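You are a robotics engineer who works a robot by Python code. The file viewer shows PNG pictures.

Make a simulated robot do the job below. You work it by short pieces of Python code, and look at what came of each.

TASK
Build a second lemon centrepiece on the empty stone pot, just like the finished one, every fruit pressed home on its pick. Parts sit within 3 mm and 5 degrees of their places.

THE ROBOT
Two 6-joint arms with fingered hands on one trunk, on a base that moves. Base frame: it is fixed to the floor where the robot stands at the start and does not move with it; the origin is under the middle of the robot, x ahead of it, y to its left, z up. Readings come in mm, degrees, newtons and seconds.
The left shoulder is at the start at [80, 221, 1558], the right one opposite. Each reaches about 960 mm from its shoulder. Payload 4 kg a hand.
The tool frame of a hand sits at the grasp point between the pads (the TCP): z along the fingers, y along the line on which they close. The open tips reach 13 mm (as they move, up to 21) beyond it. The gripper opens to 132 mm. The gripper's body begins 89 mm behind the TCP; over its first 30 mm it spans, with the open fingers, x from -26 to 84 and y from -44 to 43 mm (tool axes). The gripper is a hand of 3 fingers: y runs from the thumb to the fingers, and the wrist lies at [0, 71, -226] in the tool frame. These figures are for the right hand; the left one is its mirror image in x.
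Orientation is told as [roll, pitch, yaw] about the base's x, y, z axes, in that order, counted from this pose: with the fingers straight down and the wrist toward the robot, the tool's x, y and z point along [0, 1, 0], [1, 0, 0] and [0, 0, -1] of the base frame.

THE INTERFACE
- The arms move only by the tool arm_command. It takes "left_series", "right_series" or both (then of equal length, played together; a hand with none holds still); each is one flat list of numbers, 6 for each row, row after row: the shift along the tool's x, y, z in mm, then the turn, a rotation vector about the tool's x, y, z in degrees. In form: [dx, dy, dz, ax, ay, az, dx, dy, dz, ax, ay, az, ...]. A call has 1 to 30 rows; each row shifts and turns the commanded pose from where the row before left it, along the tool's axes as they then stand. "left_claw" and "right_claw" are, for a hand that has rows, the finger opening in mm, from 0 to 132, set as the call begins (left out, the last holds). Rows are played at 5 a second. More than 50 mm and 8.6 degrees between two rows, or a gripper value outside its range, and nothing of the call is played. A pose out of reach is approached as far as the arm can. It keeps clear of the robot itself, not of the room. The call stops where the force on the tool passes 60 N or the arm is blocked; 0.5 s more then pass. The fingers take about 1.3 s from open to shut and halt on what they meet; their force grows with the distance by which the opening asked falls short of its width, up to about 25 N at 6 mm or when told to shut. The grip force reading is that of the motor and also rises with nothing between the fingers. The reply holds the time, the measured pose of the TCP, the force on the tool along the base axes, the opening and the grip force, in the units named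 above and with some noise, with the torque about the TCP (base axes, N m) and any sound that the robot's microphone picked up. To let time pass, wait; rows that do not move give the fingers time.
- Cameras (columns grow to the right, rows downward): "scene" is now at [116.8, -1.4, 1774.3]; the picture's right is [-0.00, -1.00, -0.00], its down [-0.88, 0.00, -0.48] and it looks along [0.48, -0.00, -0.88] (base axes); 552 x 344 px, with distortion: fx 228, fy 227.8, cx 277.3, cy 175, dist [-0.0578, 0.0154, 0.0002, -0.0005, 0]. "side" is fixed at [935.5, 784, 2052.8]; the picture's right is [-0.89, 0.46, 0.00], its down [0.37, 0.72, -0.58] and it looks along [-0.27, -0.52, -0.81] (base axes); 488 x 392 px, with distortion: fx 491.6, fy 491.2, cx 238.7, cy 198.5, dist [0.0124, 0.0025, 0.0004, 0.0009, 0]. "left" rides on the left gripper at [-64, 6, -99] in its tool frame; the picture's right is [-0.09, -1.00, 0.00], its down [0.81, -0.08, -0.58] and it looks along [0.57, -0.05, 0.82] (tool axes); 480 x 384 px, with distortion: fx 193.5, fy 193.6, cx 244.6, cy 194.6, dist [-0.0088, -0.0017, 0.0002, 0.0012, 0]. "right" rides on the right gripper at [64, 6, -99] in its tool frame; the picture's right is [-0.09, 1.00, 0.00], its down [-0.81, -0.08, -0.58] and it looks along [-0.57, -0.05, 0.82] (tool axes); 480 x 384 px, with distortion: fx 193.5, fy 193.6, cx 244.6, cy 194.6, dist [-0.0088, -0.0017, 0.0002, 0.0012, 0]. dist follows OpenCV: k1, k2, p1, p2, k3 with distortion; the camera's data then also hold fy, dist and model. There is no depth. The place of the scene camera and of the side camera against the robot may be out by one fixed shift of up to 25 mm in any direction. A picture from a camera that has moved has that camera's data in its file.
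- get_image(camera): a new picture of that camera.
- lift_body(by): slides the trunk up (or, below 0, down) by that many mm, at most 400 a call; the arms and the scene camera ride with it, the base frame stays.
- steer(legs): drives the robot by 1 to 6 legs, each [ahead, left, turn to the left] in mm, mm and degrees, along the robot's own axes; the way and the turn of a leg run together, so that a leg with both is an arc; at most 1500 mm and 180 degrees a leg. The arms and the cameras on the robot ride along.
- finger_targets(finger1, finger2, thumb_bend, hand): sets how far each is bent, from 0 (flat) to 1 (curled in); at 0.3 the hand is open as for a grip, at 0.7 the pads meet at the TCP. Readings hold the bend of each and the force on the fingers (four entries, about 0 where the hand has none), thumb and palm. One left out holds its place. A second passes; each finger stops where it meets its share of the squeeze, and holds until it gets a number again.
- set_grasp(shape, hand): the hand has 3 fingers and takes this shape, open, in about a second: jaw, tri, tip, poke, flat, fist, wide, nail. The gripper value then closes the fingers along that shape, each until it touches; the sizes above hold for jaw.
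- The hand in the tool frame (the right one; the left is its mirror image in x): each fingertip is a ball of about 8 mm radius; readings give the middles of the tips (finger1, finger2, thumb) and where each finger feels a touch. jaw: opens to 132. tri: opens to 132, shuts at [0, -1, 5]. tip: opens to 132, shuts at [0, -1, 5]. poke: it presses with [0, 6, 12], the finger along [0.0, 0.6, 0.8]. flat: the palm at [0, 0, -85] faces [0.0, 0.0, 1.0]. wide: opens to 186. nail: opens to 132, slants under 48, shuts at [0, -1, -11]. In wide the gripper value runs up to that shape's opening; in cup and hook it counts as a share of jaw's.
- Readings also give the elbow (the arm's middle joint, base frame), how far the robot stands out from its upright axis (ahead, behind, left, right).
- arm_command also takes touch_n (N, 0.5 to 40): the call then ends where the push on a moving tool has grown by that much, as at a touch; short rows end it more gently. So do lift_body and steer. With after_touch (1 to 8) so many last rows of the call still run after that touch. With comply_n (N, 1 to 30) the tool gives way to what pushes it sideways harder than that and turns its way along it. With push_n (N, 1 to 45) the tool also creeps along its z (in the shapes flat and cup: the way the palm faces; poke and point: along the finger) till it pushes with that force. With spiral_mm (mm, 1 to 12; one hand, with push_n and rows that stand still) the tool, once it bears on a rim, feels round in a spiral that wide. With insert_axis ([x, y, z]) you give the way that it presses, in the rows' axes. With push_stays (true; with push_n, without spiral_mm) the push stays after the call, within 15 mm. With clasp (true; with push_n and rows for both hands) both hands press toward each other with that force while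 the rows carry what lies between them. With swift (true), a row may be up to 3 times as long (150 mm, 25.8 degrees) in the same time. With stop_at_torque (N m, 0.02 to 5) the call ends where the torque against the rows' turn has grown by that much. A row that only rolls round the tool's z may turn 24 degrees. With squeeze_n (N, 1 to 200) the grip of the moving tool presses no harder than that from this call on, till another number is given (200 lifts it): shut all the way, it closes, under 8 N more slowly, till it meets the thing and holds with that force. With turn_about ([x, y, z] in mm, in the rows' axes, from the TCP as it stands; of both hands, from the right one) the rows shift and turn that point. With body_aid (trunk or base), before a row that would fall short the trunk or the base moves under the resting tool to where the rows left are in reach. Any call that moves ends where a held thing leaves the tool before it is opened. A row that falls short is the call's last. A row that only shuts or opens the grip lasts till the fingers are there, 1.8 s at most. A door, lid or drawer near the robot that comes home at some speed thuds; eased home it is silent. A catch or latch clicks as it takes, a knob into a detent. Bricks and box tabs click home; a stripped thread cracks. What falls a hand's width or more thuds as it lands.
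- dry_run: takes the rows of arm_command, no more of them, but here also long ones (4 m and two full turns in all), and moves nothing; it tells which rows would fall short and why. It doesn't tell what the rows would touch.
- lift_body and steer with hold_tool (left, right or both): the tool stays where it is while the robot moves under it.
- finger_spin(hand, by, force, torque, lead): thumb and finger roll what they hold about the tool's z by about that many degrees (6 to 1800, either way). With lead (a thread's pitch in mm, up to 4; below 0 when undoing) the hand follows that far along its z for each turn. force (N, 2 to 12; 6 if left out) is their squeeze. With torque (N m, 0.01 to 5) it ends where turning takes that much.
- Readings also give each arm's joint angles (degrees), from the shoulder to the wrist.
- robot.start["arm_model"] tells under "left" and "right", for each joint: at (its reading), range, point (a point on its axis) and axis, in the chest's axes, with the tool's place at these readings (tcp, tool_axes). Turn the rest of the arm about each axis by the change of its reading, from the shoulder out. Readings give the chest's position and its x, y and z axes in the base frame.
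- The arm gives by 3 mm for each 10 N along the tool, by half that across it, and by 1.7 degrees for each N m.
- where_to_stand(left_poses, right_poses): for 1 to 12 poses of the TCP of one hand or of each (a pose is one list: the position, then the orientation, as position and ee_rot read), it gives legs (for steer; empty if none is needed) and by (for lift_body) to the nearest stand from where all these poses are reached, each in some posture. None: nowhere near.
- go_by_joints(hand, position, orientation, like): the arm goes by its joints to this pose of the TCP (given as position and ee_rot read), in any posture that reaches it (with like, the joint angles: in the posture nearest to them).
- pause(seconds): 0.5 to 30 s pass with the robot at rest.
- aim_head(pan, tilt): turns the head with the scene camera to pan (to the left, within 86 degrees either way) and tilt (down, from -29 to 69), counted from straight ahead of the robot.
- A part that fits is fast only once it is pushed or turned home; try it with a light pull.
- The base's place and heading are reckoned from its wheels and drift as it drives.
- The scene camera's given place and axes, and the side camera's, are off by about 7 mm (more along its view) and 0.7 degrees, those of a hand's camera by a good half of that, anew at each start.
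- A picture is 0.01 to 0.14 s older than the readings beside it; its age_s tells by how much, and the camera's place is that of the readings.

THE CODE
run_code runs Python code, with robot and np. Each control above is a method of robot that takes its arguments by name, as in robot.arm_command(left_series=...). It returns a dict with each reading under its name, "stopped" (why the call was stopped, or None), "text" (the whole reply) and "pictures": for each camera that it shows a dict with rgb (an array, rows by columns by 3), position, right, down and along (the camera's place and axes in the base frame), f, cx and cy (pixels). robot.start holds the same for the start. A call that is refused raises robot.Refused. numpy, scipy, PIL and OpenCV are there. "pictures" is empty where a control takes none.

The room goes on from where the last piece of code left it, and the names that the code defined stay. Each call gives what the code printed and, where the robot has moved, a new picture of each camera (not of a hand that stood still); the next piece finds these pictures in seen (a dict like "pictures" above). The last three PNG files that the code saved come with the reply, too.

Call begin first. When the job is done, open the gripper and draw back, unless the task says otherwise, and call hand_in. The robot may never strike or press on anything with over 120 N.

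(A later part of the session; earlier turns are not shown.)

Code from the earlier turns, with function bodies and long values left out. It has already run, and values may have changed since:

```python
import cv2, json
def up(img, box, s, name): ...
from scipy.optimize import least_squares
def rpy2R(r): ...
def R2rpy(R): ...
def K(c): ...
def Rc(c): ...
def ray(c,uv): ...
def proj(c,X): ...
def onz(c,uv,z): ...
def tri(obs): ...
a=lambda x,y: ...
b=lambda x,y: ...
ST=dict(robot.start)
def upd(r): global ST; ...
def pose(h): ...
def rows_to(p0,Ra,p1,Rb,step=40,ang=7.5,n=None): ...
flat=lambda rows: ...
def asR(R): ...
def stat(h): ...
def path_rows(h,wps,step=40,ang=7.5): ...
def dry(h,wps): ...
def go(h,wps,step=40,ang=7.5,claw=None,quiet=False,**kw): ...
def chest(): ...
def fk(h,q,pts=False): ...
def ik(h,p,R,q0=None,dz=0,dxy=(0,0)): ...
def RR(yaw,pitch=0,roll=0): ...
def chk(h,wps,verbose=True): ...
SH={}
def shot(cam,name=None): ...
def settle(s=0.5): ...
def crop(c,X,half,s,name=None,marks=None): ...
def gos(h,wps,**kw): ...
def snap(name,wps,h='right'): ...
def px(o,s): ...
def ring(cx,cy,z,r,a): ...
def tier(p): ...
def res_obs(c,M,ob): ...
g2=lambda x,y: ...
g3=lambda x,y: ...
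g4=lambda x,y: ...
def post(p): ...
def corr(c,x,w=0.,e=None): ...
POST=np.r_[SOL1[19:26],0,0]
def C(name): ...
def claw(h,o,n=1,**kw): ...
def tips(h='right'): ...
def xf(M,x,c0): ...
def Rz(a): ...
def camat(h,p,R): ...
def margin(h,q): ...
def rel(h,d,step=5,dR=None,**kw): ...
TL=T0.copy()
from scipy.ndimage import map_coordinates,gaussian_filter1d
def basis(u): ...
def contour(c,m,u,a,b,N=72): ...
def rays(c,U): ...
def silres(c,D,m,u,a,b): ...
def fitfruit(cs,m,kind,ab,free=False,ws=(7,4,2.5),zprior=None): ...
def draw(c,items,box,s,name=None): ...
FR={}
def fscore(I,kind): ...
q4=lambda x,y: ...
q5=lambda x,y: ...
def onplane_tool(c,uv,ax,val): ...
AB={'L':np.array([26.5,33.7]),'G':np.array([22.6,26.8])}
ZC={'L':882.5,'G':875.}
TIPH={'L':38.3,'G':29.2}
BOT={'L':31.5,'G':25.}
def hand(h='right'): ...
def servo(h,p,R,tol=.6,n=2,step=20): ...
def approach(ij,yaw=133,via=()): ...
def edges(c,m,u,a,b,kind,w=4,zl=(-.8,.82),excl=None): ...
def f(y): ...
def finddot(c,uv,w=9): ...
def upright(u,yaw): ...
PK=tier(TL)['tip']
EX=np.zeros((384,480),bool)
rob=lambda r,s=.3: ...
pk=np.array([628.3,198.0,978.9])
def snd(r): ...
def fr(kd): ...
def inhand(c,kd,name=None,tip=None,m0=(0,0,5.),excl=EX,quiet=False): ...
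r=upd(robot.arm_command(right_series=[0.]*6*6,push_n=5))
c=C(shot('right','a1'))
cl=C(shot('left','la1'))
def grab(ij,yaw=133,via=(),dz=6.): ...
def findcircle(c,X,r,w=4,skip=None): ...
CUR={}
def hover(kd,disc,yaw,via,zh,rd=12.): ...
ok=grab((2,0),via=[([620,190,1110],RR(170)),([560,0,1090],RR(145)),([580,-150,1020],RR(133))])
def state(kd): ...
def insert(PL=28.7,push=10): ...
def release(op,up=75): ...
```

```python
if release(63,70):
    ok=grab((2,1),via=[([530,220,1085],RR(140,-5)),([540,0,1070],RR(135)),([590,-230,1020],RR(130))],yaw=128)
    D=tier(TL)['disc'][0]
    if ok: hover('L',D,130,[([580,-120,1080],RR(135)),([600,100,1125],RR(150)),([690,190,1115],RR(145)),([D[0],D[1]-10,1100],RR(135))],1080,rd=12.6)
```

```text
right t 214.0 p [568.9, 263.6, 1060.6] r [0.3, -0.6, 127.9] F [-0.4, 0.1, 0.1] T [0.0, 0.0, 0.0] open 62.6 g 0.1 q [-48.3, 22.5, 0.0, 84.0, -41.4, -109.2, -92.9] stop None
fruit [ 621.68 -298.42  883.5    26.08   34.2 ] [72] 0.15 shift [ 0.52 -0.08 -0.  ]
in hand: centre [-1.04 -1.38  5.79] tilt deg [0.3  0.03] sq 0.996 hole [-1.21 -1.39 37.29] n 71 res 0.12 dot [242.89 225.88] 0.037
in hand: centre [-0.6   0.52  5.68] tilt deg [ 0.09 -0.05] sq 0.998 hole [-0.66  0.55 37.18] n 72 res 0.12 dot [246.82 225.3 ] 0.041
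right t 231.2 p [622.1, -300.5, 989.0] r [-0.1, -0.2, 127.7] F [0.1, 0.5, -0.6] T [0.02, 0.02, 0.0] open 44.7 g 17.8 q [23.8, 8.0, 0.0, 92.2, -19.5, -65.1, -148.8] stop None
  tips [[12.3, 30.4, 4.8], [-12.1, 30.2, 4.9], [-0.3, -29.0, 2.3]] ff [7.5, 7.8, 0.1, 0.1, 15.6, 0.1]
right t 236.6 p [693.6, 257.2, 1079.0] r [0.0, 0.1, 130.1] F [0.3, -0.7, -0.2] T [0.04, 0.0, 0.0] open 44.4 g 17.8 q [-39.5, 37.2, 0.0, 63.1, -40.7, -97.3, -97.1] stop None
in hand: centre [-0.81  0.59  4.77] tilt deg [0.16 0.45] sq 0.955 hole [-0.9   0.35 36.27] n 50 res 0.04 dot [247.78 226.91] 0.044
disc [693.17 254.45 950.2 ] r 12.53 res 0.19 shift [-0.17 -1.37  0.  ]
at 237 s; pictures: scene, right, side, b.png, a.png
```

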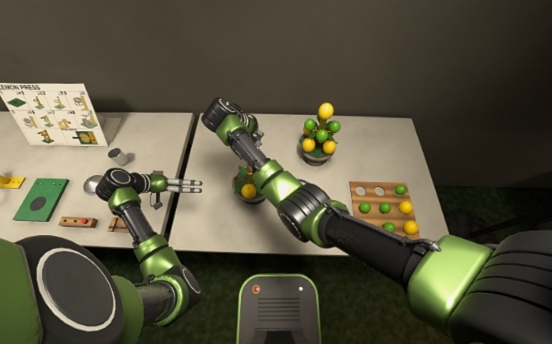

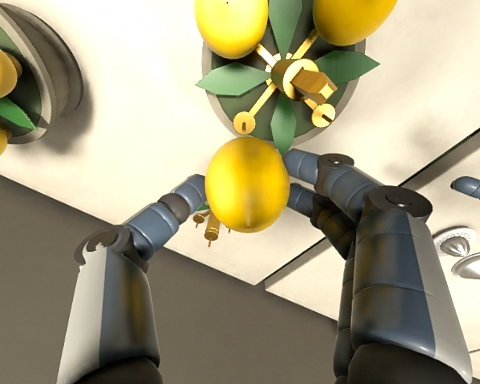

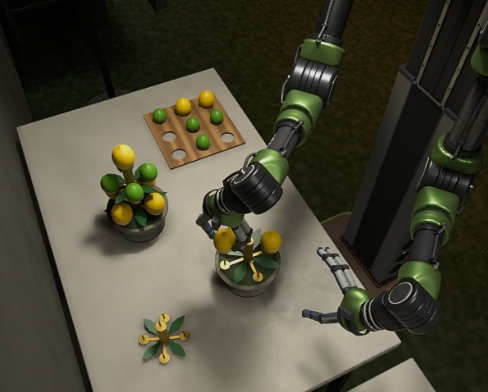

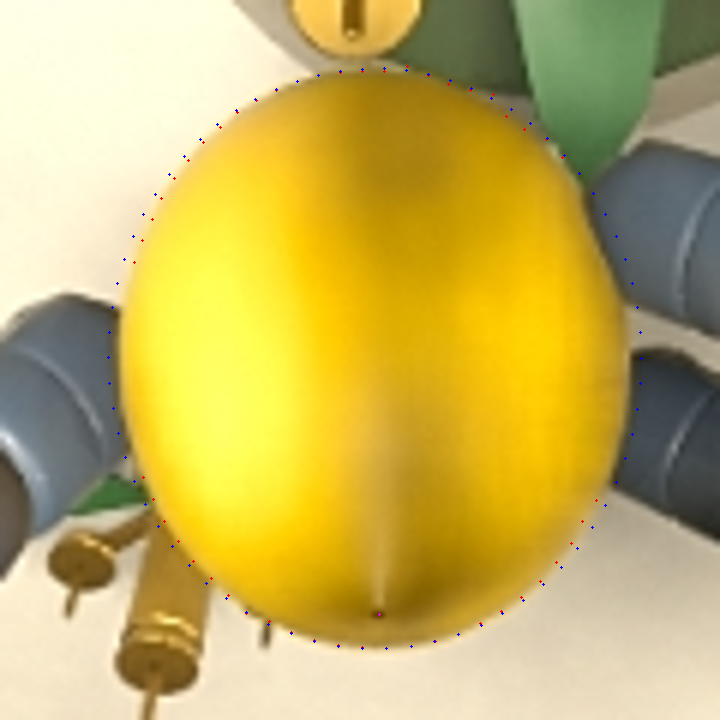

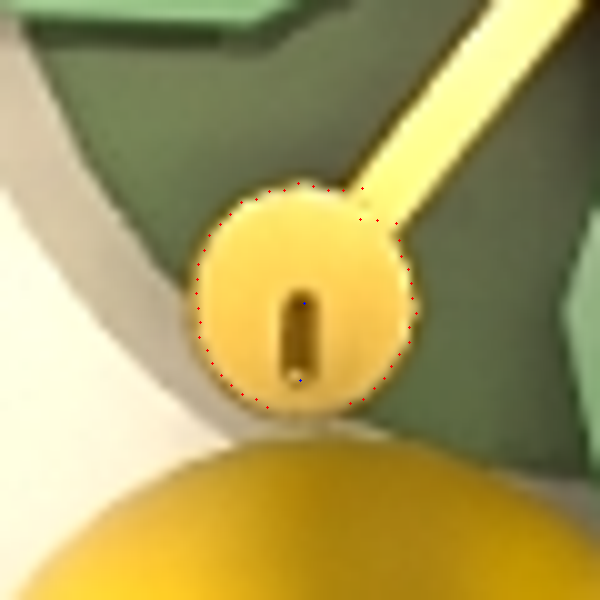

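```python
ok=insert();print(ok)
cl=C(shot('left','lk'));crop(cl,[660,258,1030],70,6,'a.png')
```

```text
hole - tip [ 0.19 -1.09  8.07]
   centre [693.53 254.12 999.26] tilt [-0.26  0.03] inhand [-0.58  0.56  4.42] [0.61 0.6 ] F [-1.3, 0.9, -0.8]
right t 250.7 p [693.2, 251.8, 987.9] r [0.5, -0.3, 130.2] F [-2.2, -0.4, 0.0] T [-0.01, -0.04, 0.03] open 44.4 g 17.4 q [-38.8, 38.3, 0.0, 46.1, -39.8, -85.0, -87.6] stop stopped in row 20 (right hand): the force on the tool changed by as much as was asked; the commanded pose now lies on the row's line, as far along as the tool got
  SOUND heard snap
   centre [693.6  253.13 984.17] tilt [7.77 0.11] inhand [-1.09  0.11  4.34] [-5.57 -4.58] F [-2.2, -0.4, 0.0]
push [-1.89, -1.73, 7.68] None
   centre [693.45 253.52 982.82] tilt [ 7.72 -0.21] inhand [-1.09  0.21  4.1 ] [-5.37 -4.8 ] F [-3.0, -2.2, 8.8]
centre over disc [ 0.29 -0.93 32.62]
True
a.png origin 165 96 scale 6
at 252 s; pictures: scene, right, side, a.png
```

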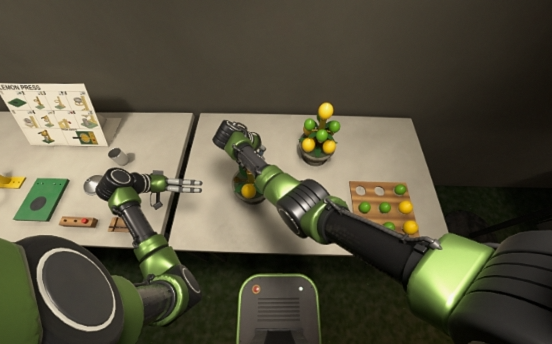

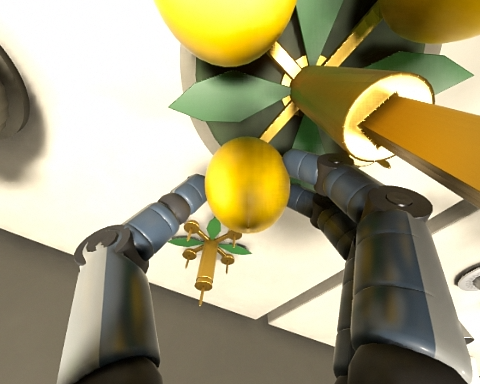

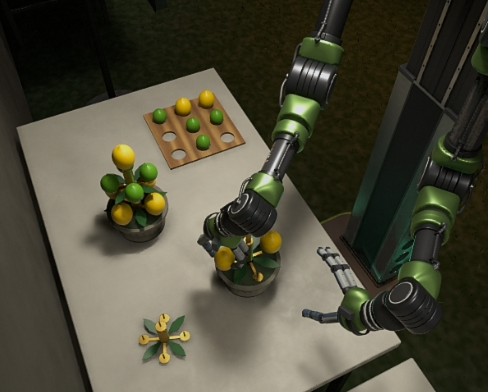

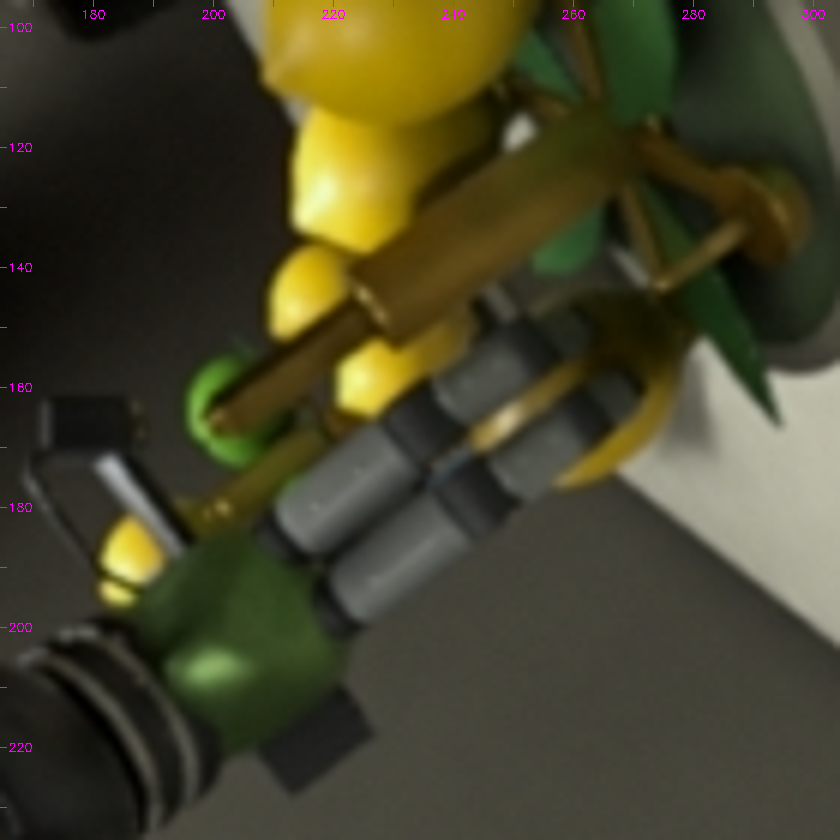

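```python
c=C(shot('right'));inhand(c,'L','c.png',m0=(0,0,4.7))
if release(63,125):
    gos('left',[([560,500,1060],RR(-120,-10,-65))],quiet=True)
    TL[2]=-4.7
    ok=grab((1,2),via=[([680,180,1125],RR(145)),([580,0,1100],RR(135)),([530,-300,1020],RR(120))],yaw=115)
    D=tier(TL)['disc'][1]
    if ok: hover('L',D,138,[([520,-150,1080],RR(130,-5)),([560,150,1150],RR(160)),([600,300,1150],RR(160)),([D[0],D[1],1120],RR(150))],1080,rd=12.6)
```

```text
in hand: centre [-1.08  0.21  4.09] tilt deg [-5.4  -4.82] sq 0.939 hole [ 1.87  2.84 35.34] n 35 res 0.14 dot [240.02 234.28] 0.068
right t 259.6 p [694.0, 253.2, 1112.0] r [0.3, -0.6, 130.2] F [-0.1, 0.1, -0.4] T [-0.02, 0.0, -0.02] open 61.7 g 0.1 q [-38.9, 37.6, 0.0, 67.9, -40.5, -101.3, -101.1] stop None
fruit [ 534.13 -380.16  883.5    26.5    34.2 ] [72] 0.09 shift [-0.16  0.14 -0.  ]
in hand: centre [-0.82 -0.3   5.63] tilt deg [ 0.63 -3.23] sq 0.996 hole [-1.17  1.48 37.08] n 72 res 0.18 dot [240.21 225.48] 0.017
right t 277.1 p [533.1, -380.1, 988.9] r [-0.3, 0.1, 114.9] F [-0.2, -0.4, -1.1] T [-0.01, 0.0, -0.04] open 44.4 g 18.0 q [37.5, 3.6, 0.0, 97.6, -18.8, -65.7, -150.0] stop None
  tips [[12.1, 28.8, 5.2], [-11.6, 29.9, 5.3], [-0.3, -29.0, 3.2]] ff [7.8, 8.6, 0.0, 0.2, 16.0, 0.0]
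right t 284.3 p [636.7, 320.2, 1080.5] r [0.5, -0.3, 138.3] F [0.5, 0.2, -0.3] T [0.01, -0.01, -0.01] open 43.6 g 18.2 q [-47.3, 36.0, 0.0, 65.3, -40.3, -98.4, -98.2] stop None
in hand: centre [-1.35  0.19  4.79] tilt deg [-0.75  0.99] sq 0.938 hole [-0.94 -0.36 36.29] n 48 res 0.09 dot [247.93 228.73] 0.122
disc [636.34 321.24 950.2 ] r 12.63 res 0.04 shift [ 0.07 -0.68  0.  ]
at 284 s; pictures: scene, right, left, side, c.png, b.png, a.png
```

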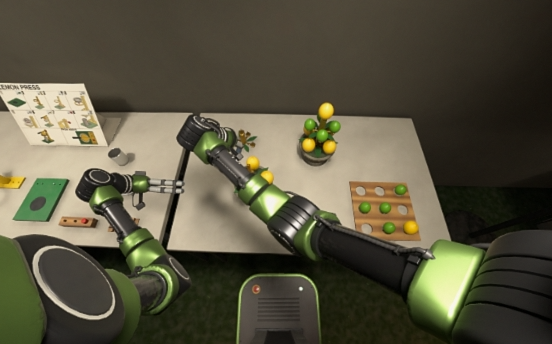

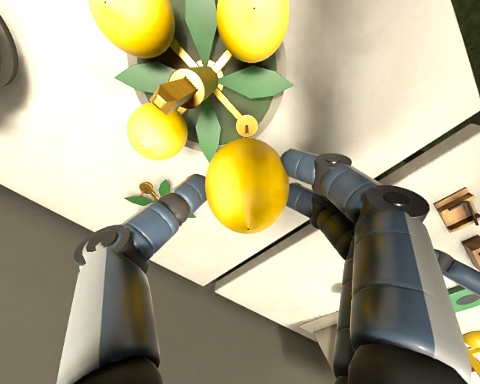

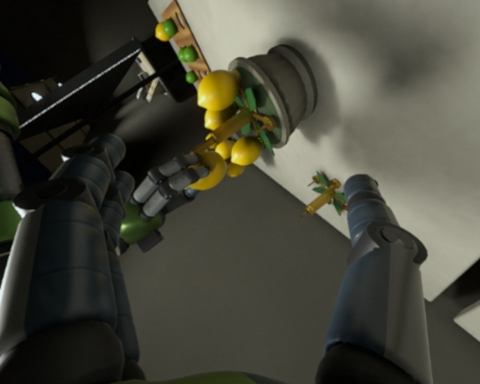

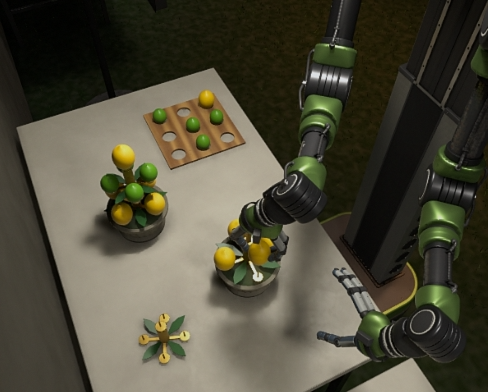

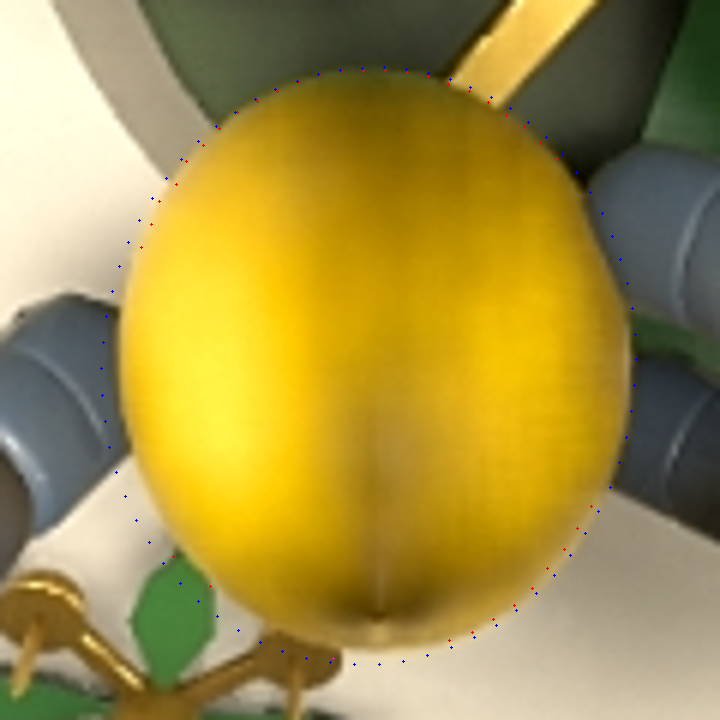

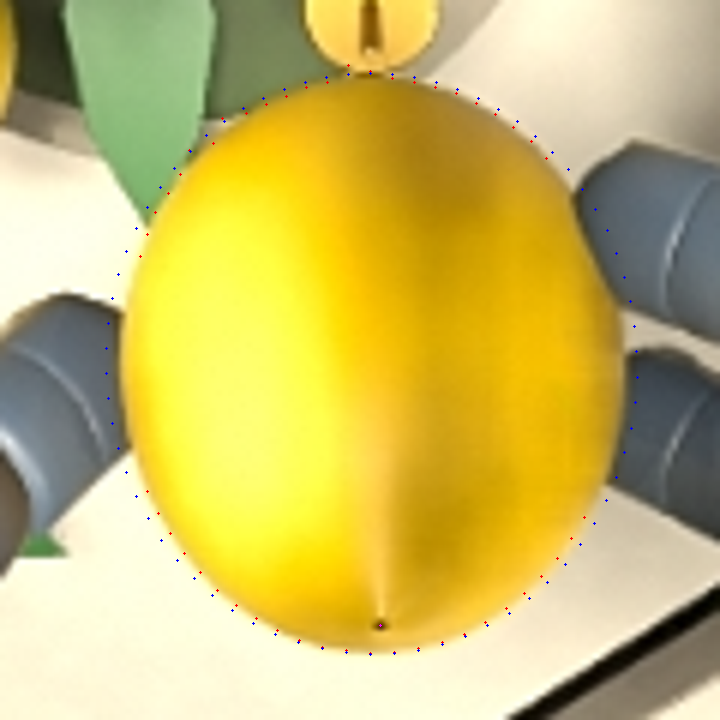

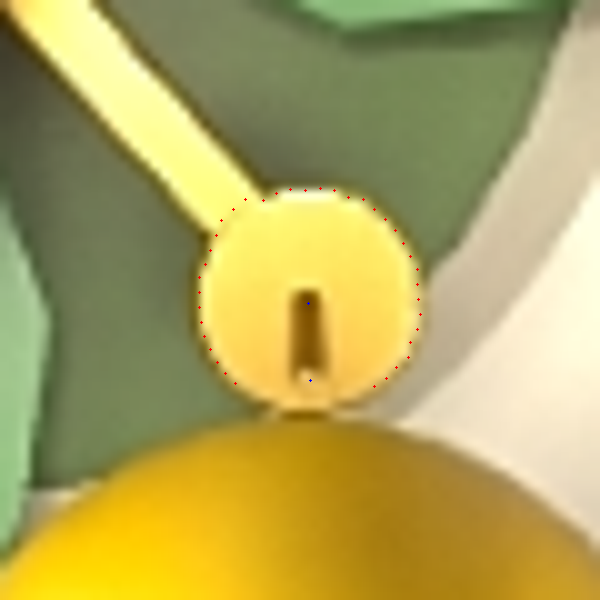

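```python
_fd=finddot
def finddot(c,uv,w=9):
    uv=np.array(uv,float);return _fd(c,uv-[0,.5],min(w,4))
ok=insert();print(ok);tips()
cl=C(shot('left','lk'));crop(cl,[640,300,1010],60,7,'a.png')
```

```text
hole - tip [-0.25 -0.41  8.41]
   centre [635.18 321.18 998.89] tilt [ 0.75 -0.21] inhand [-1.33 -0.33  4.66] [-0.95  0.38] F [-0.2, -0.9, -0.1]
right t 298.9 p [636.1, 320.4, 989.5] r [-0.6, -1.0, 138.2] F [-2.5, -2.0, 1.7] T [-0.08, -0.06, -0.07] open 43.6 g 18.0 q [-47.1, 35.7, 0.0, 50.7, -39.2, -86.0, -88.1] stop stopped in row 20 (right hand): the force on the tool changed by as much as was asked; the commanded pose now lies on the row's line, as far along as the tool got
  SOUND heard snap
   centre [636.84 320.51 984.51] tilt [ 0.11 -0.46] inhand [-1.37 -0.44  4.68] [-0.36  0.59] F [-2.5, -2.0, 1.7]
push [-2.37, -4.36, 7.1] None
   centre [636.67 320.5  983.72] tilt [ 0.09 -0.22] inhand [-1.36 -0.57  4.35] [-0.64  0.63] F [-0.5, -5.2, 8.1]
centre over disc [ 0.33 -0.74 33.52]
True
  tips [[12.4, 26.8, 3.6], [-11.6, 28.7, 5.0], [0.2, -31.5, 4.4]] ff [8.3, 8.9, 0.1, 0.0, 19.2, 0.0]
a.png origin 176 86 scale 7
at 301 s; pictures: scene, right, side, a.png
```

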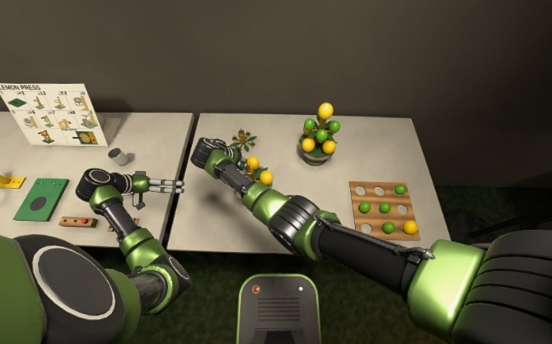

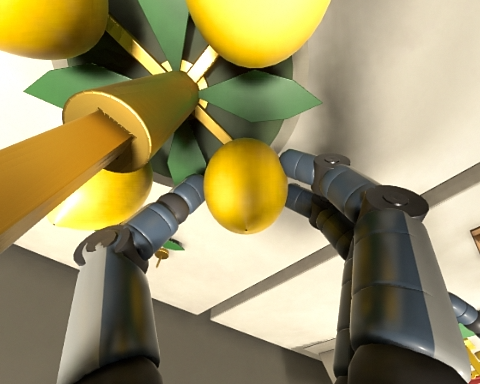

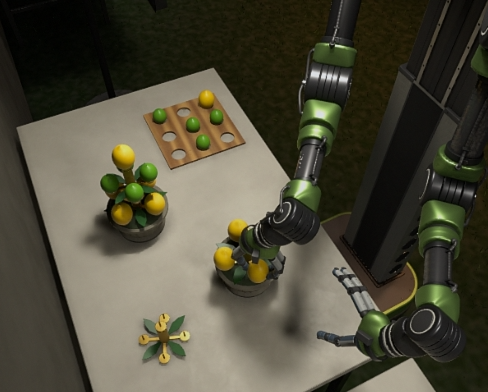

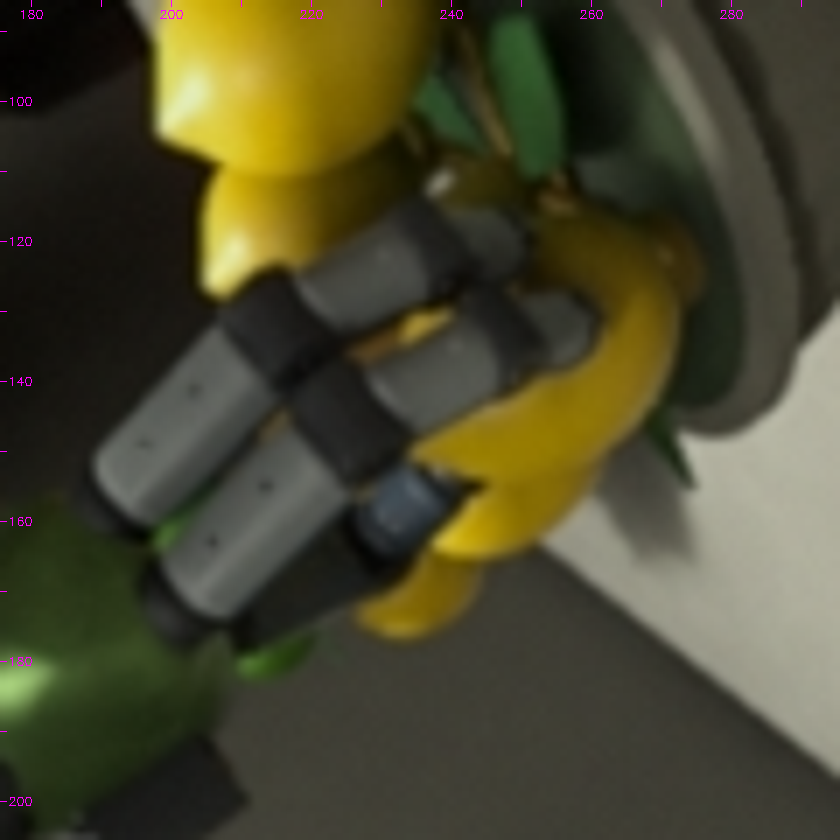

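```python
if release(62,110):
    c=snap('a4',[([636,300,1140],RR(160))]);c=C('a4')
    crop(c,[631,260,985],110,5,'a.png',marks=np.vstack([tier(TL)['leaf'],tier(TL)['disc']+[0,0,72]]))
    gos('right',[([560,100,1190],RR(160,-10)),([520,-150,1200],RR(140,-15))])
for dz in(-100,-150,-200):
    for yaw in(-130,-150,-170):
        q,e=ik('left',[893,324,912],RR(yaw),[0,40,0,40,-30,-40,-120],dz=dz);print(dz,yaw,q.round(),round(e),(fk('left',q,True)[2][[3,5]]+[0,0,dz]).round().tolist())
print(robot.where_to_stand(left_poses=[[893,324,912,0,0,-160],[893,324,1000,0,0,-160]]))
```

```text
right t 308.0 p [634.7, 320.4, 1099.8] r [-0.6, -0.9, 138.1] F [-0.1, -0.1, -0.2] T [-0.01, -0.01, 0.03] open 61.1 g 0.3 q [-47.1, 35.3, 0.0, 70.0, -39.9, -100.6, -100.0] stop None
a.png origin 126 -26 scale 5
NOT MOVED right hand would fall short: row 5 (row 5: joint 3 at its end (1 is at the shoulder); short by 11.0 mm and 1.0 degrees; no clear posture reaches the last pose from here; it does with the base 0.0 mm ahead and 100.0 to the left; it does with the tool turned by [-14.0, -1.0, -4.0] degrees about the base axes; with body_aid the robot looks for a place from which the rows are in reach)
right fingertips at the last pose, as now bent (base frame): [[484.0, -135.0, 1183.0], [500.0, -117.0, 1187.0], [550.0, -177.0, 1202.0]]
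  [ 560.  100. 1190.] [ -35.    4.    0.  130.  -37.  -97. -141.] err 0.0
  [ 520. -150. 1200.] [   9.  -11.    0.  147.  -17.  -86. -152.] err 0.0
-100 -130 [  -9.   58.    0.   12.  -43.  -53. -100.] 23 [[515.0, 323.0, 1294.0], [821.0, 276.0, 1145.0]]
-100 -150 [  -7.   58.    0.   12.  -36.  -41. -121.] 9 [[515.0, 331.0, 1292.0], [821.0, 291.0, 1140.0]]
-100 -170 [  -6.   58.    0.   12.  -19.  -32. -152.] 1 [[516.0, 342.0, 1291.0], [823.0, 312.0, 1138.0]]
-150 -130 [  -9.   62.    0.   12.  -41.  -58. -104.] 6 [[525.0, 321.0, 1267.0], [841.0, 271.0, 1139.0]]
-150 -150 [  -7.   53.    0.   31.  -29.  -54. -132.] 0 [[498.0, 332.0, 1211.0], [832.0, 289.0, 1138.0]]
-150 -170 [  -6.   49.    0.   39.  -13.  -50. -159.] 0 [[485.0, 345.0, 1188.0], [823.0, 312.0, 1138.0]]
-200 -130 [  -9.   57.    0.   31.  -36.  -69. -114.] 0 [[511.0, 322.0, 1186.0], [847.0, 270.0, 1138.0]]
-200 -150 [  -7.   50.    0.   44.  -26.  -63. -137.] 0 [[491.0, 333.0, 1149.0], [832.0, 289.0, 1138.0]]
-200 -170 [  -6.   48.    0.   49.  -12.  -59. -162.] 0 [[481.0, 345.0, 1133.0], [823.0, 312.0, 1138.0]]
{'stopped': None, 'text': 'legs: [[75.0, 0.0, 0.0], [0.0, 0.0, -15.0]]\nby: -200.0', 'legs': [[75.0, 0.0, 0.0], [0.0, 0.0, -15.0]], 'by': -200.0, 'pictures': {}}
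at 310 s; pictures: scene, right, side, a.png
```

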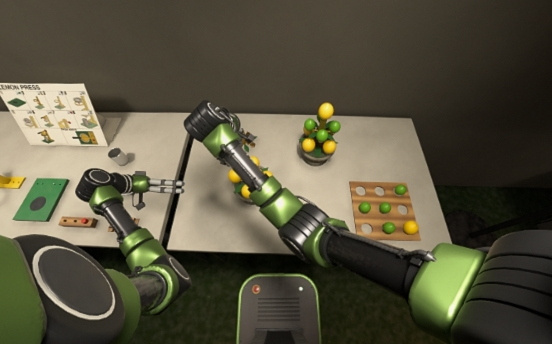

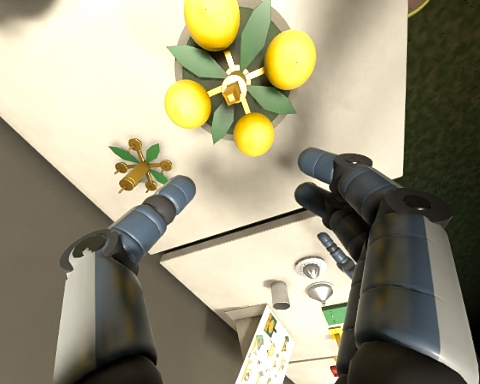

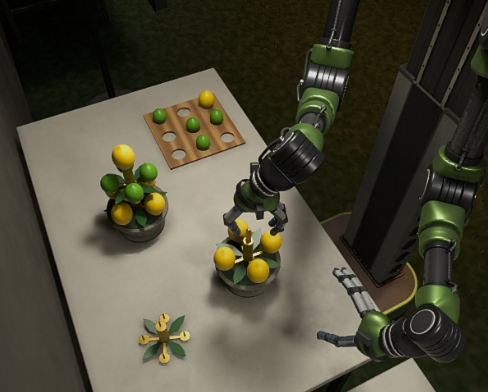

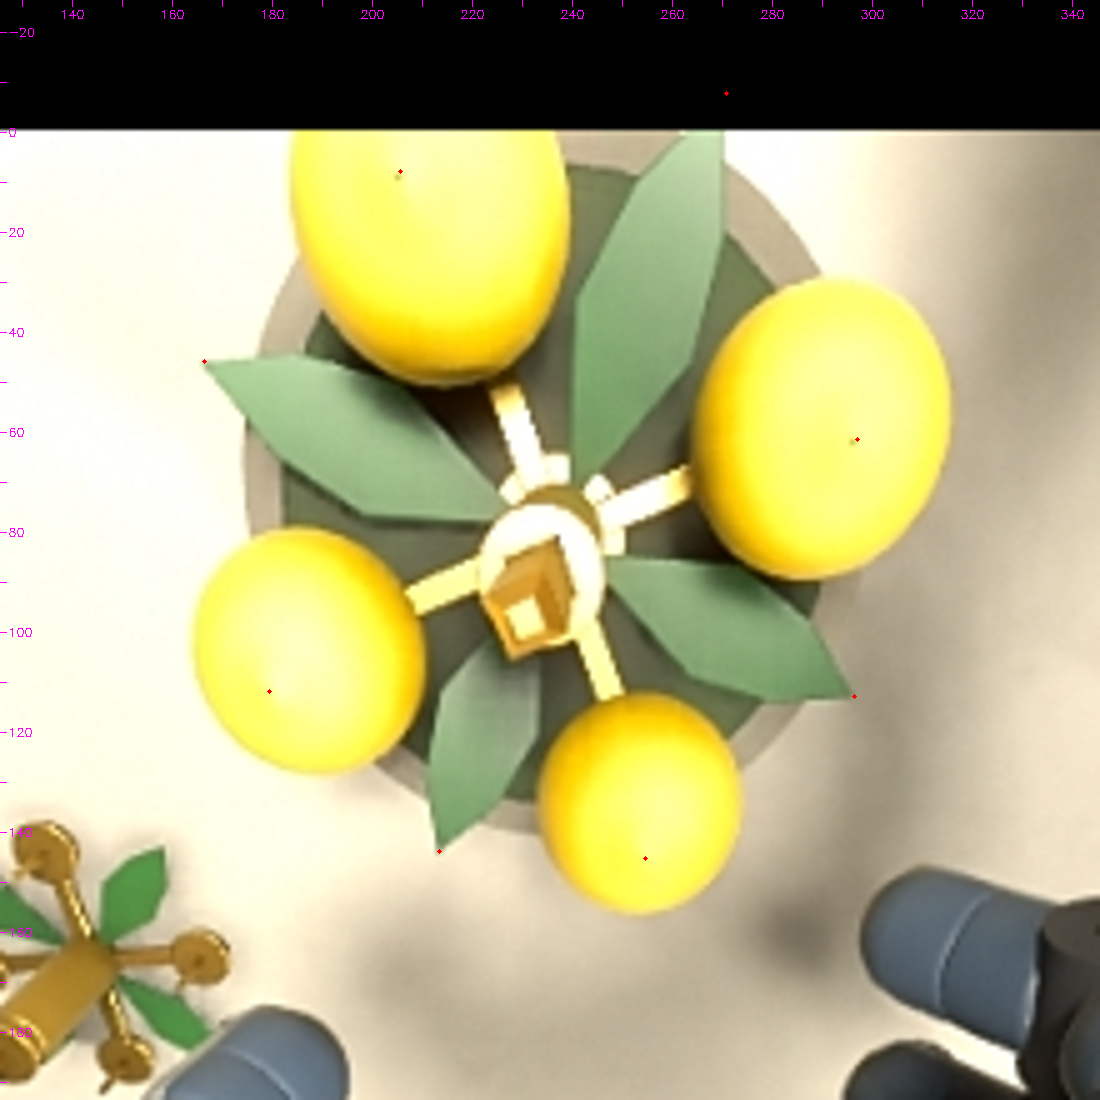

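```python
c=snap('a5',[([645,305,1100],RR(160)),([645,305,1050],RR(160))]);stat('right');c=C('a5');crop(c,[631,260,1055],40,12,'a.png')
c=snap('a6',[([645,305,1085],RR(160)),([622,300,1085],RR(190)),([622,300,1050],RR(190))]);stat('right');c=C('a6');crop(c,[631,260,1055],40,12,'b.png')
```

```text
right t 311.6 p [646.5, 304.0, 1049.1] r [-0.5, 0.0, 159.9] F [-0.2, 0.4, 0.4] T [-0.04, 0.05, 0.01] open 61.1 g 0.1 q [-45.0, 29.2, 0.0, 71.6, -35.8, -82.5, -115.9] stop None
a.png origin 194 63 scale 12
right t 314.1 p [620.7, 300.1, 1051.4] r [0.4, 0.0, -169.9] F [-0.4, -0.4, 0.4] T [0.01, 0.0, 0.01] open 61.5 g 0.0 q [-44.2, 21.6, 0.0, 83.7, -22.6, -71.9, -145.4] stop None
b.png origin 191 76 scale 12
at 314 s; pictures: scene, right, side, a.png, b.png
```

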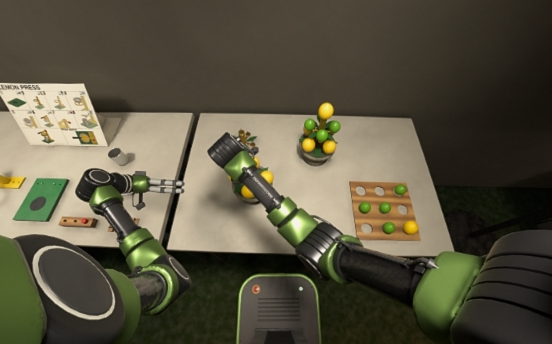

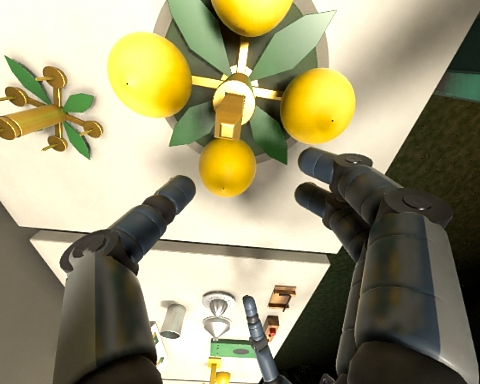

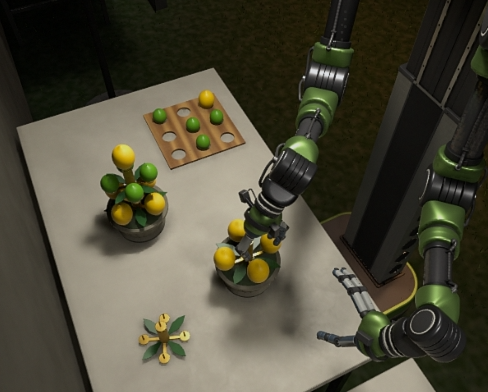

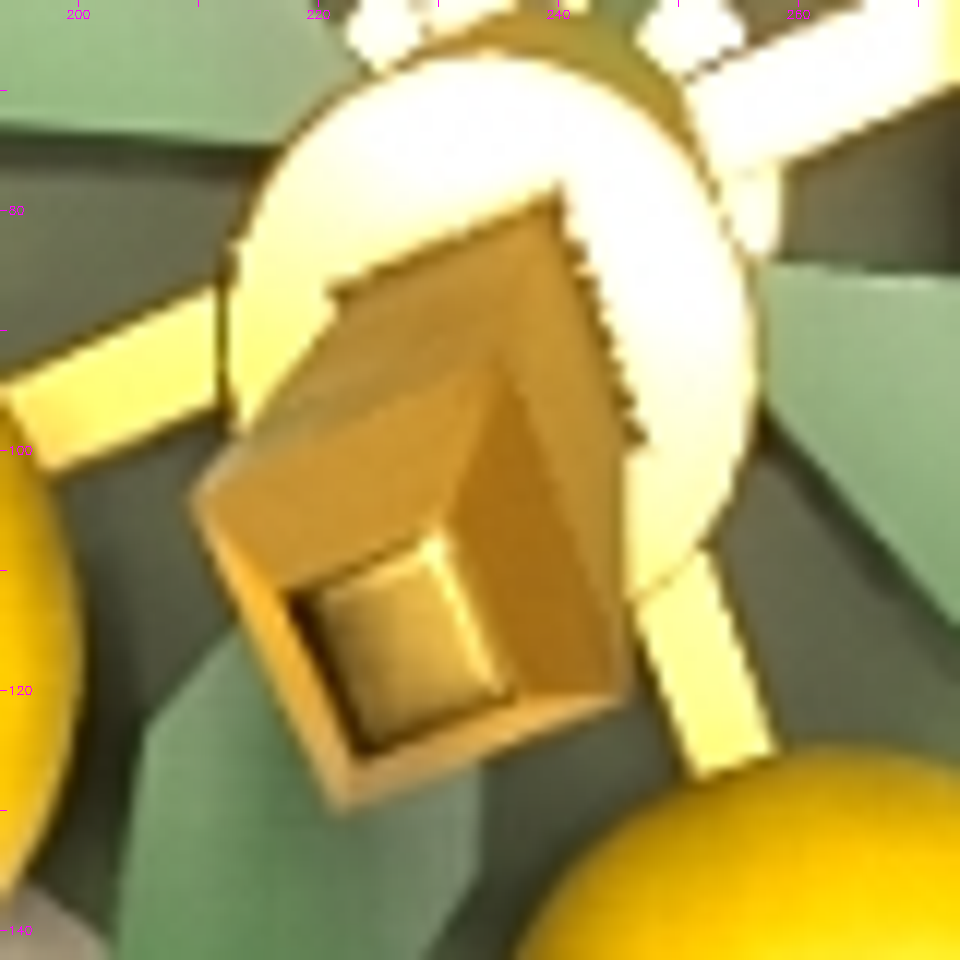

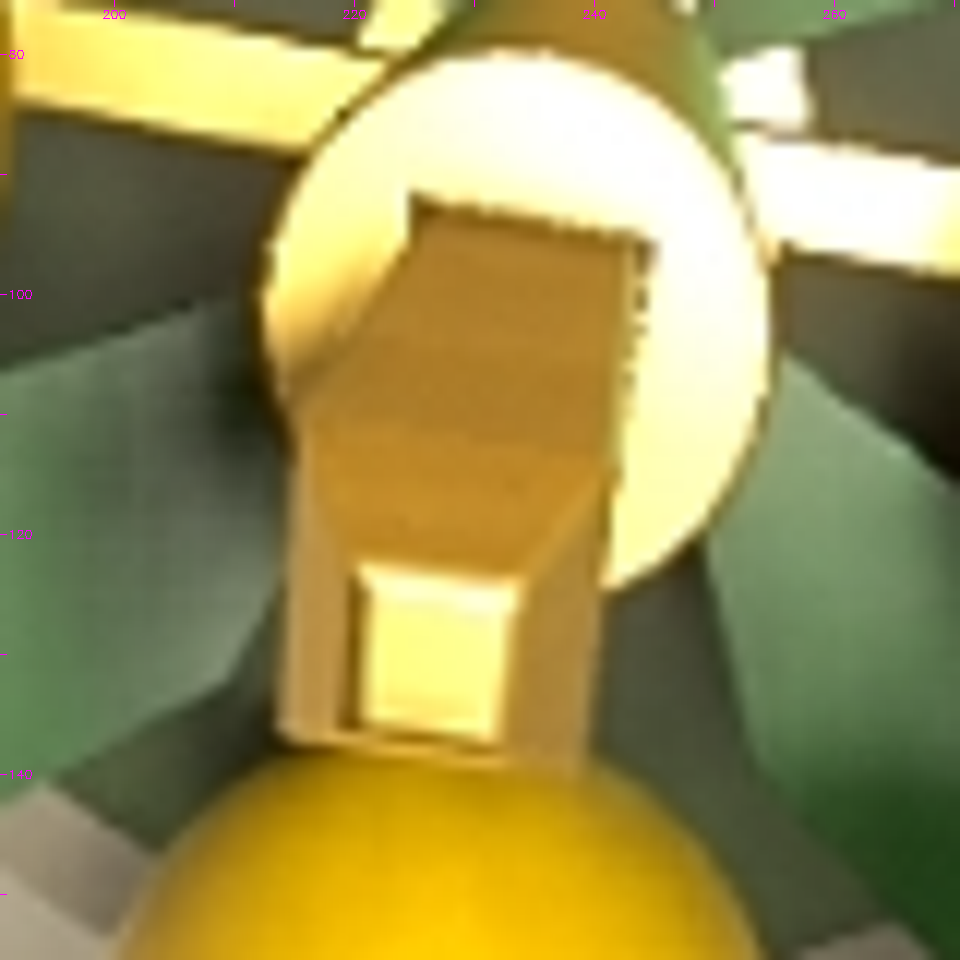

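```python
def sqang(c,U,z):
    Q=np.array([onz(c,u,z) for u in U]);m=Q.mean(0);a=(np.degrees(np.arctan2(*(Q-m)[:,1::-1].T)))%90-45
    return m,a.mean().round(2),a,np.linalg.norm(Q-m,axis=1).mean().round(2)
e5=px((194,63),12);e6=px((191,76),12)
print(sqang(C('a5'),[e5(187,497),e5(502,360),e5(626,703),e5(336,817)],1072.3))
print(sqang(C('a6'),[e6(297,420),e6(619,464),e6(588,776),e6(276,741)],1072.3))
def segang(c,u,v,z): d=onz(c,u,z)-onz(c,v,z);return round((np.degrees(np.arctan2(d[1],d[0]))+45)%90-45,2)
print(segang(C('a5'),e5(329,289),e5(562,184),1027.3),segang(C('a5'),e5(562,184),e5(648,444),1027.3),segang(C('a6'),e6(410,191),e6(657,237),1027.3))
c=C('a6')
for uv in((127.5,83),(332.5,121)):
    u,s_=_fd(c,uv,4);X=onz(c,u,1022);print(u,s_,X,(np.degrees(np.arctan2(X[1]-259.8,X[0]-631.2))+45)%90-45)
u1=_fd(c,(127.5,83),4)[0];u2=_fd(c,(332.5,121),4)[0];print(segang(c,u1,u2,1022))
```

```text
(array([ 632.1 ,  259.47, 1072.3 ]), np.float64(-4.25), array([-4.45, -3.99, -5.09, -3.47]), np.float64(7.08))
(array([ 631.31,  260.04, 1072.3 ]), np.float64(-2.47), array([-2.82, -2.61, -1.13, -3.33]), np.float64(7.19))
-4.24 -4.96 -4.79
[126.81  83.3 ] 0.12465952303998383 [ 693.68  254.69 1022.  ] -4.671488053483841
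[332.04 120.39] 0.11595379620504992 [ 569.38  264.98 1022.  ] -4.787820416168415
-4.73
at 314 s; pictures: none, as the robot has not moved
```

```python
POST[0:3]=631.4,259.8,-3.0
gos('right',[([622,300,1110],RR(190)),([631.4,259.8,1110],RR(140))],claw=36,quiet=True)
c=servo('right',[631.4,259.8,1060],RR(135),n=2,step=10)
r=rel('right',np.array([631.4,259.8,1021])-c['hp'],step=5,touch_n=3);settle()
c=C(shot('right','n0'));print(c['hp']);crop(c,(245,150),140,4,'a.png',marks=np.vstack([tier(TL)['leaf'],tier(TL)['top'],tier(TL)['disc']+[0,0,72]]))
```

```text
right t 321.6 p [630.5, 259.0, 1020.4] r [-0.1, 0.2, 134.8] F [-0.4, -0.1, 1.0] T [0.01, 0.0, -0.01] open 35.2 g 0.1 q [-43.6, 27.2, 0.0, 70.1, -40.4, -94.6, -95.5] stop None
[ 630.8   259.37 1021.  ]
a.png origin 105 10 scale 4
at 322 s; pictures: scene, right, side, a.png
```

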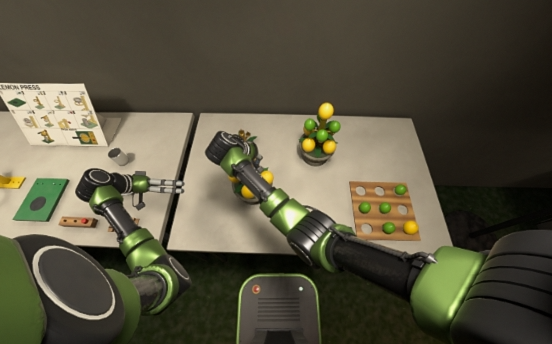

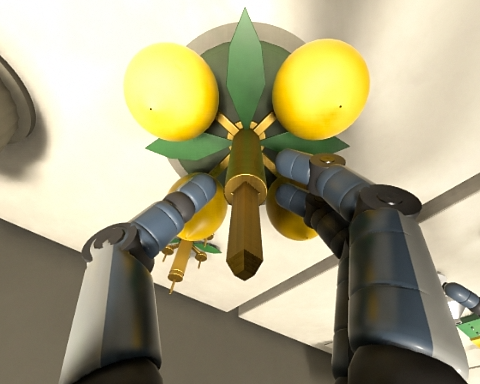

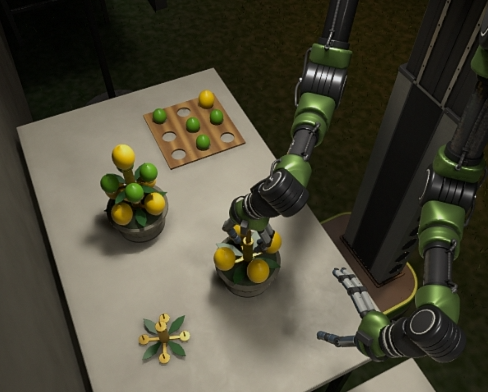

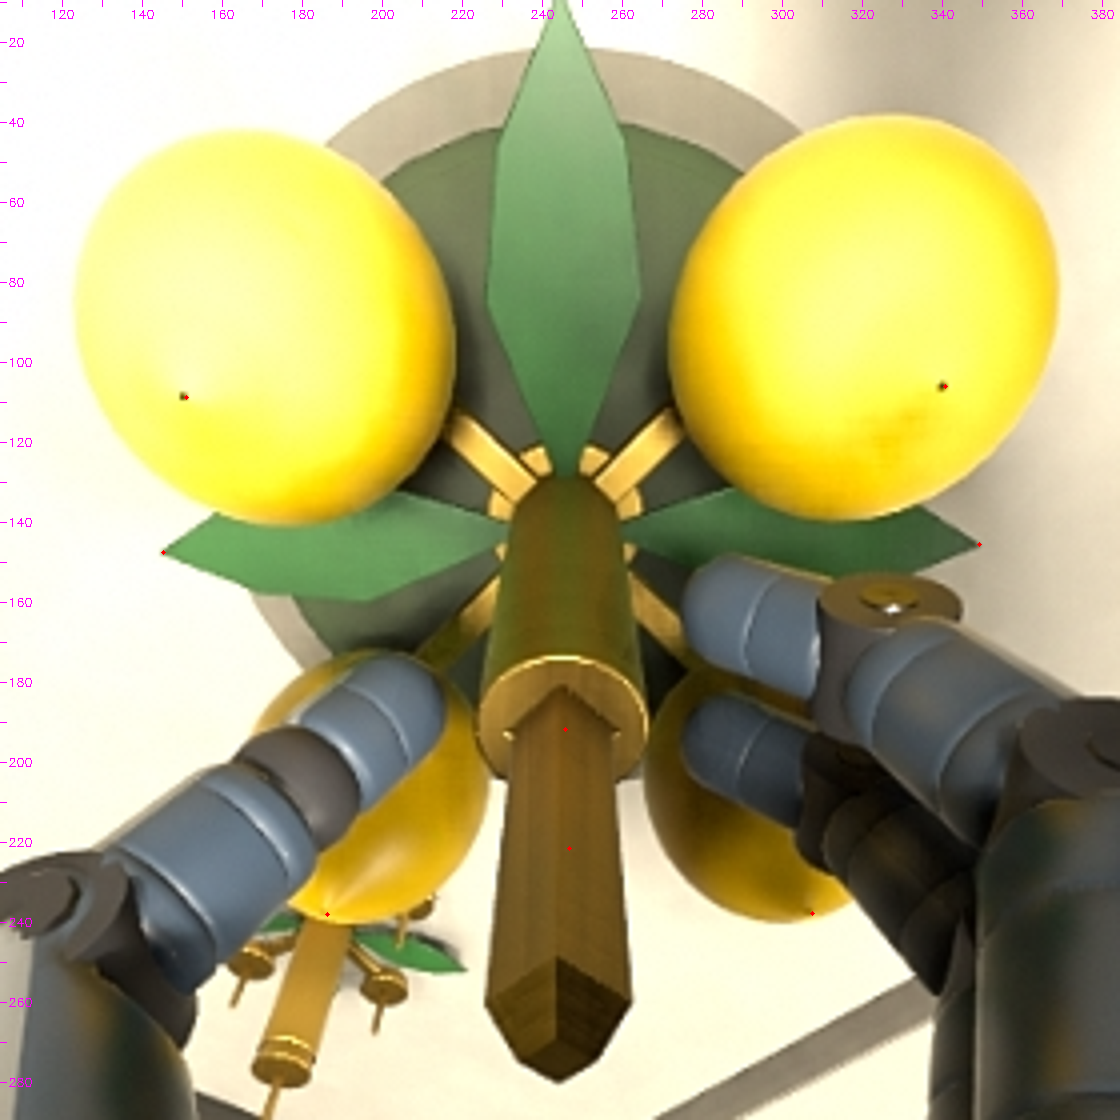

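```python
def tieryaw():
    c=C(shot('right'));T=tier(TL)['disc']+[0,0,72]
    u1,s1=_fd(c,proj(c,T[2])[0],7);u2,s2=_fd(c,proj(c,T[3])[0],7)
    a=(segang(c,u1,u2,1022.2))%90-45;print('tier yaw',round(a,2),round(s1,2),round(s2,2),'F',ST['right_contact_force'],'T',ST['right_ft_torque']);return a
tieryaw();claw('right',0,4,squeeze_n=8);a=tieryaw()
for i in range(4):
    d=-3.0-a
    if abs(d)<.35: break
    r=rel('right',[0,0,0],dR=Rz(np.clip(d*1.1,-2.5,2.5)),quiet=True);settle();a=tieryaw()
    if abs(ST['right_ft_torque'][2])>.15: break
claw('right',36,3);a=tieryaw();TL[2]=a
```

```text
tier yaw -4.71 0.16 0.11 F [-0.2, 0.4, 0.2] T [0.02, 0.01, -0.03]
tier yaw -4.7 0.14 0.16 F [1.1, -0.3, -0.2] T [-0.01, 0.03, -0.03]
tier yaw -3.72 0.15 0.15 F [-0.1, -0.6, -0.1] T [0.02, -0.01, 0.01]
tier yaw -3.33 0.17 0.09 F [0.5, -0.8, 0.4] T [0.03, 0.01, -0.08]
tier yaw -3.33 0.18 0.14 F [-0.2, 0.1, -0.9] T [0.01, 0.0, -0.03]
at 328 s; pictures: scene, side
```

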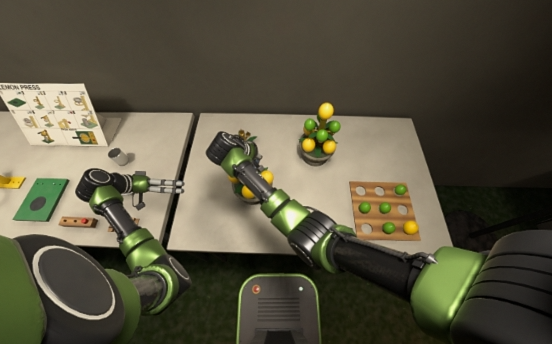

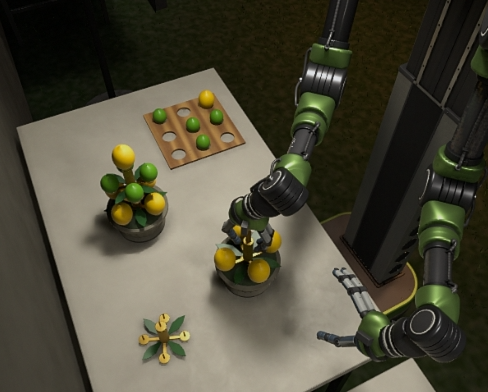

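```python
rel('right',[0,0,25],step=6,touch_n=3,quiet=True);rel('right',[0,0,70],step=15,quiet=True);claw('right',110,1)
c=snap('v1',[([660,265,1125],RR(145)),([800,330,1100],RR(160,-20))]);stat('right')
c=snap('v2',[([830,230,1080],RR(185,-12,15))]);stat('right')
for k,n in(('v1','a.png'),('v2','b.png')):
    if k in SH: crop(C(k),[893,324,890],70,7,n)
```

```text
right t 333.8 p [803.0, 330.6, 1097.4] r [-7.4, 18.6, 158.7] F [0.5, 0.5, 0.3] T [0.02, 0.01, -0.01] open 110.2 g 0.0 q [-41.4, 46.1, 0.0, 44.1, -54.1, -61.4, -101.0] stop None
right t 335.8 p [829.6, 228.4, 1081.9] r [-14.2, 13.2, -178.4] F [-0.7, -0.2, -0.2] T [0.0, -0.02, 0.02] open 110.2 g 0.0 q [-24.4, 32.8, 0.0, 66.2, -11.0, -45.0, -149.7] stop None
a.png origin 166 37 scale 7
b.png origin 166 66 scale 7
at 336 s; pictures: scene, right, side, a.png, b.png
```

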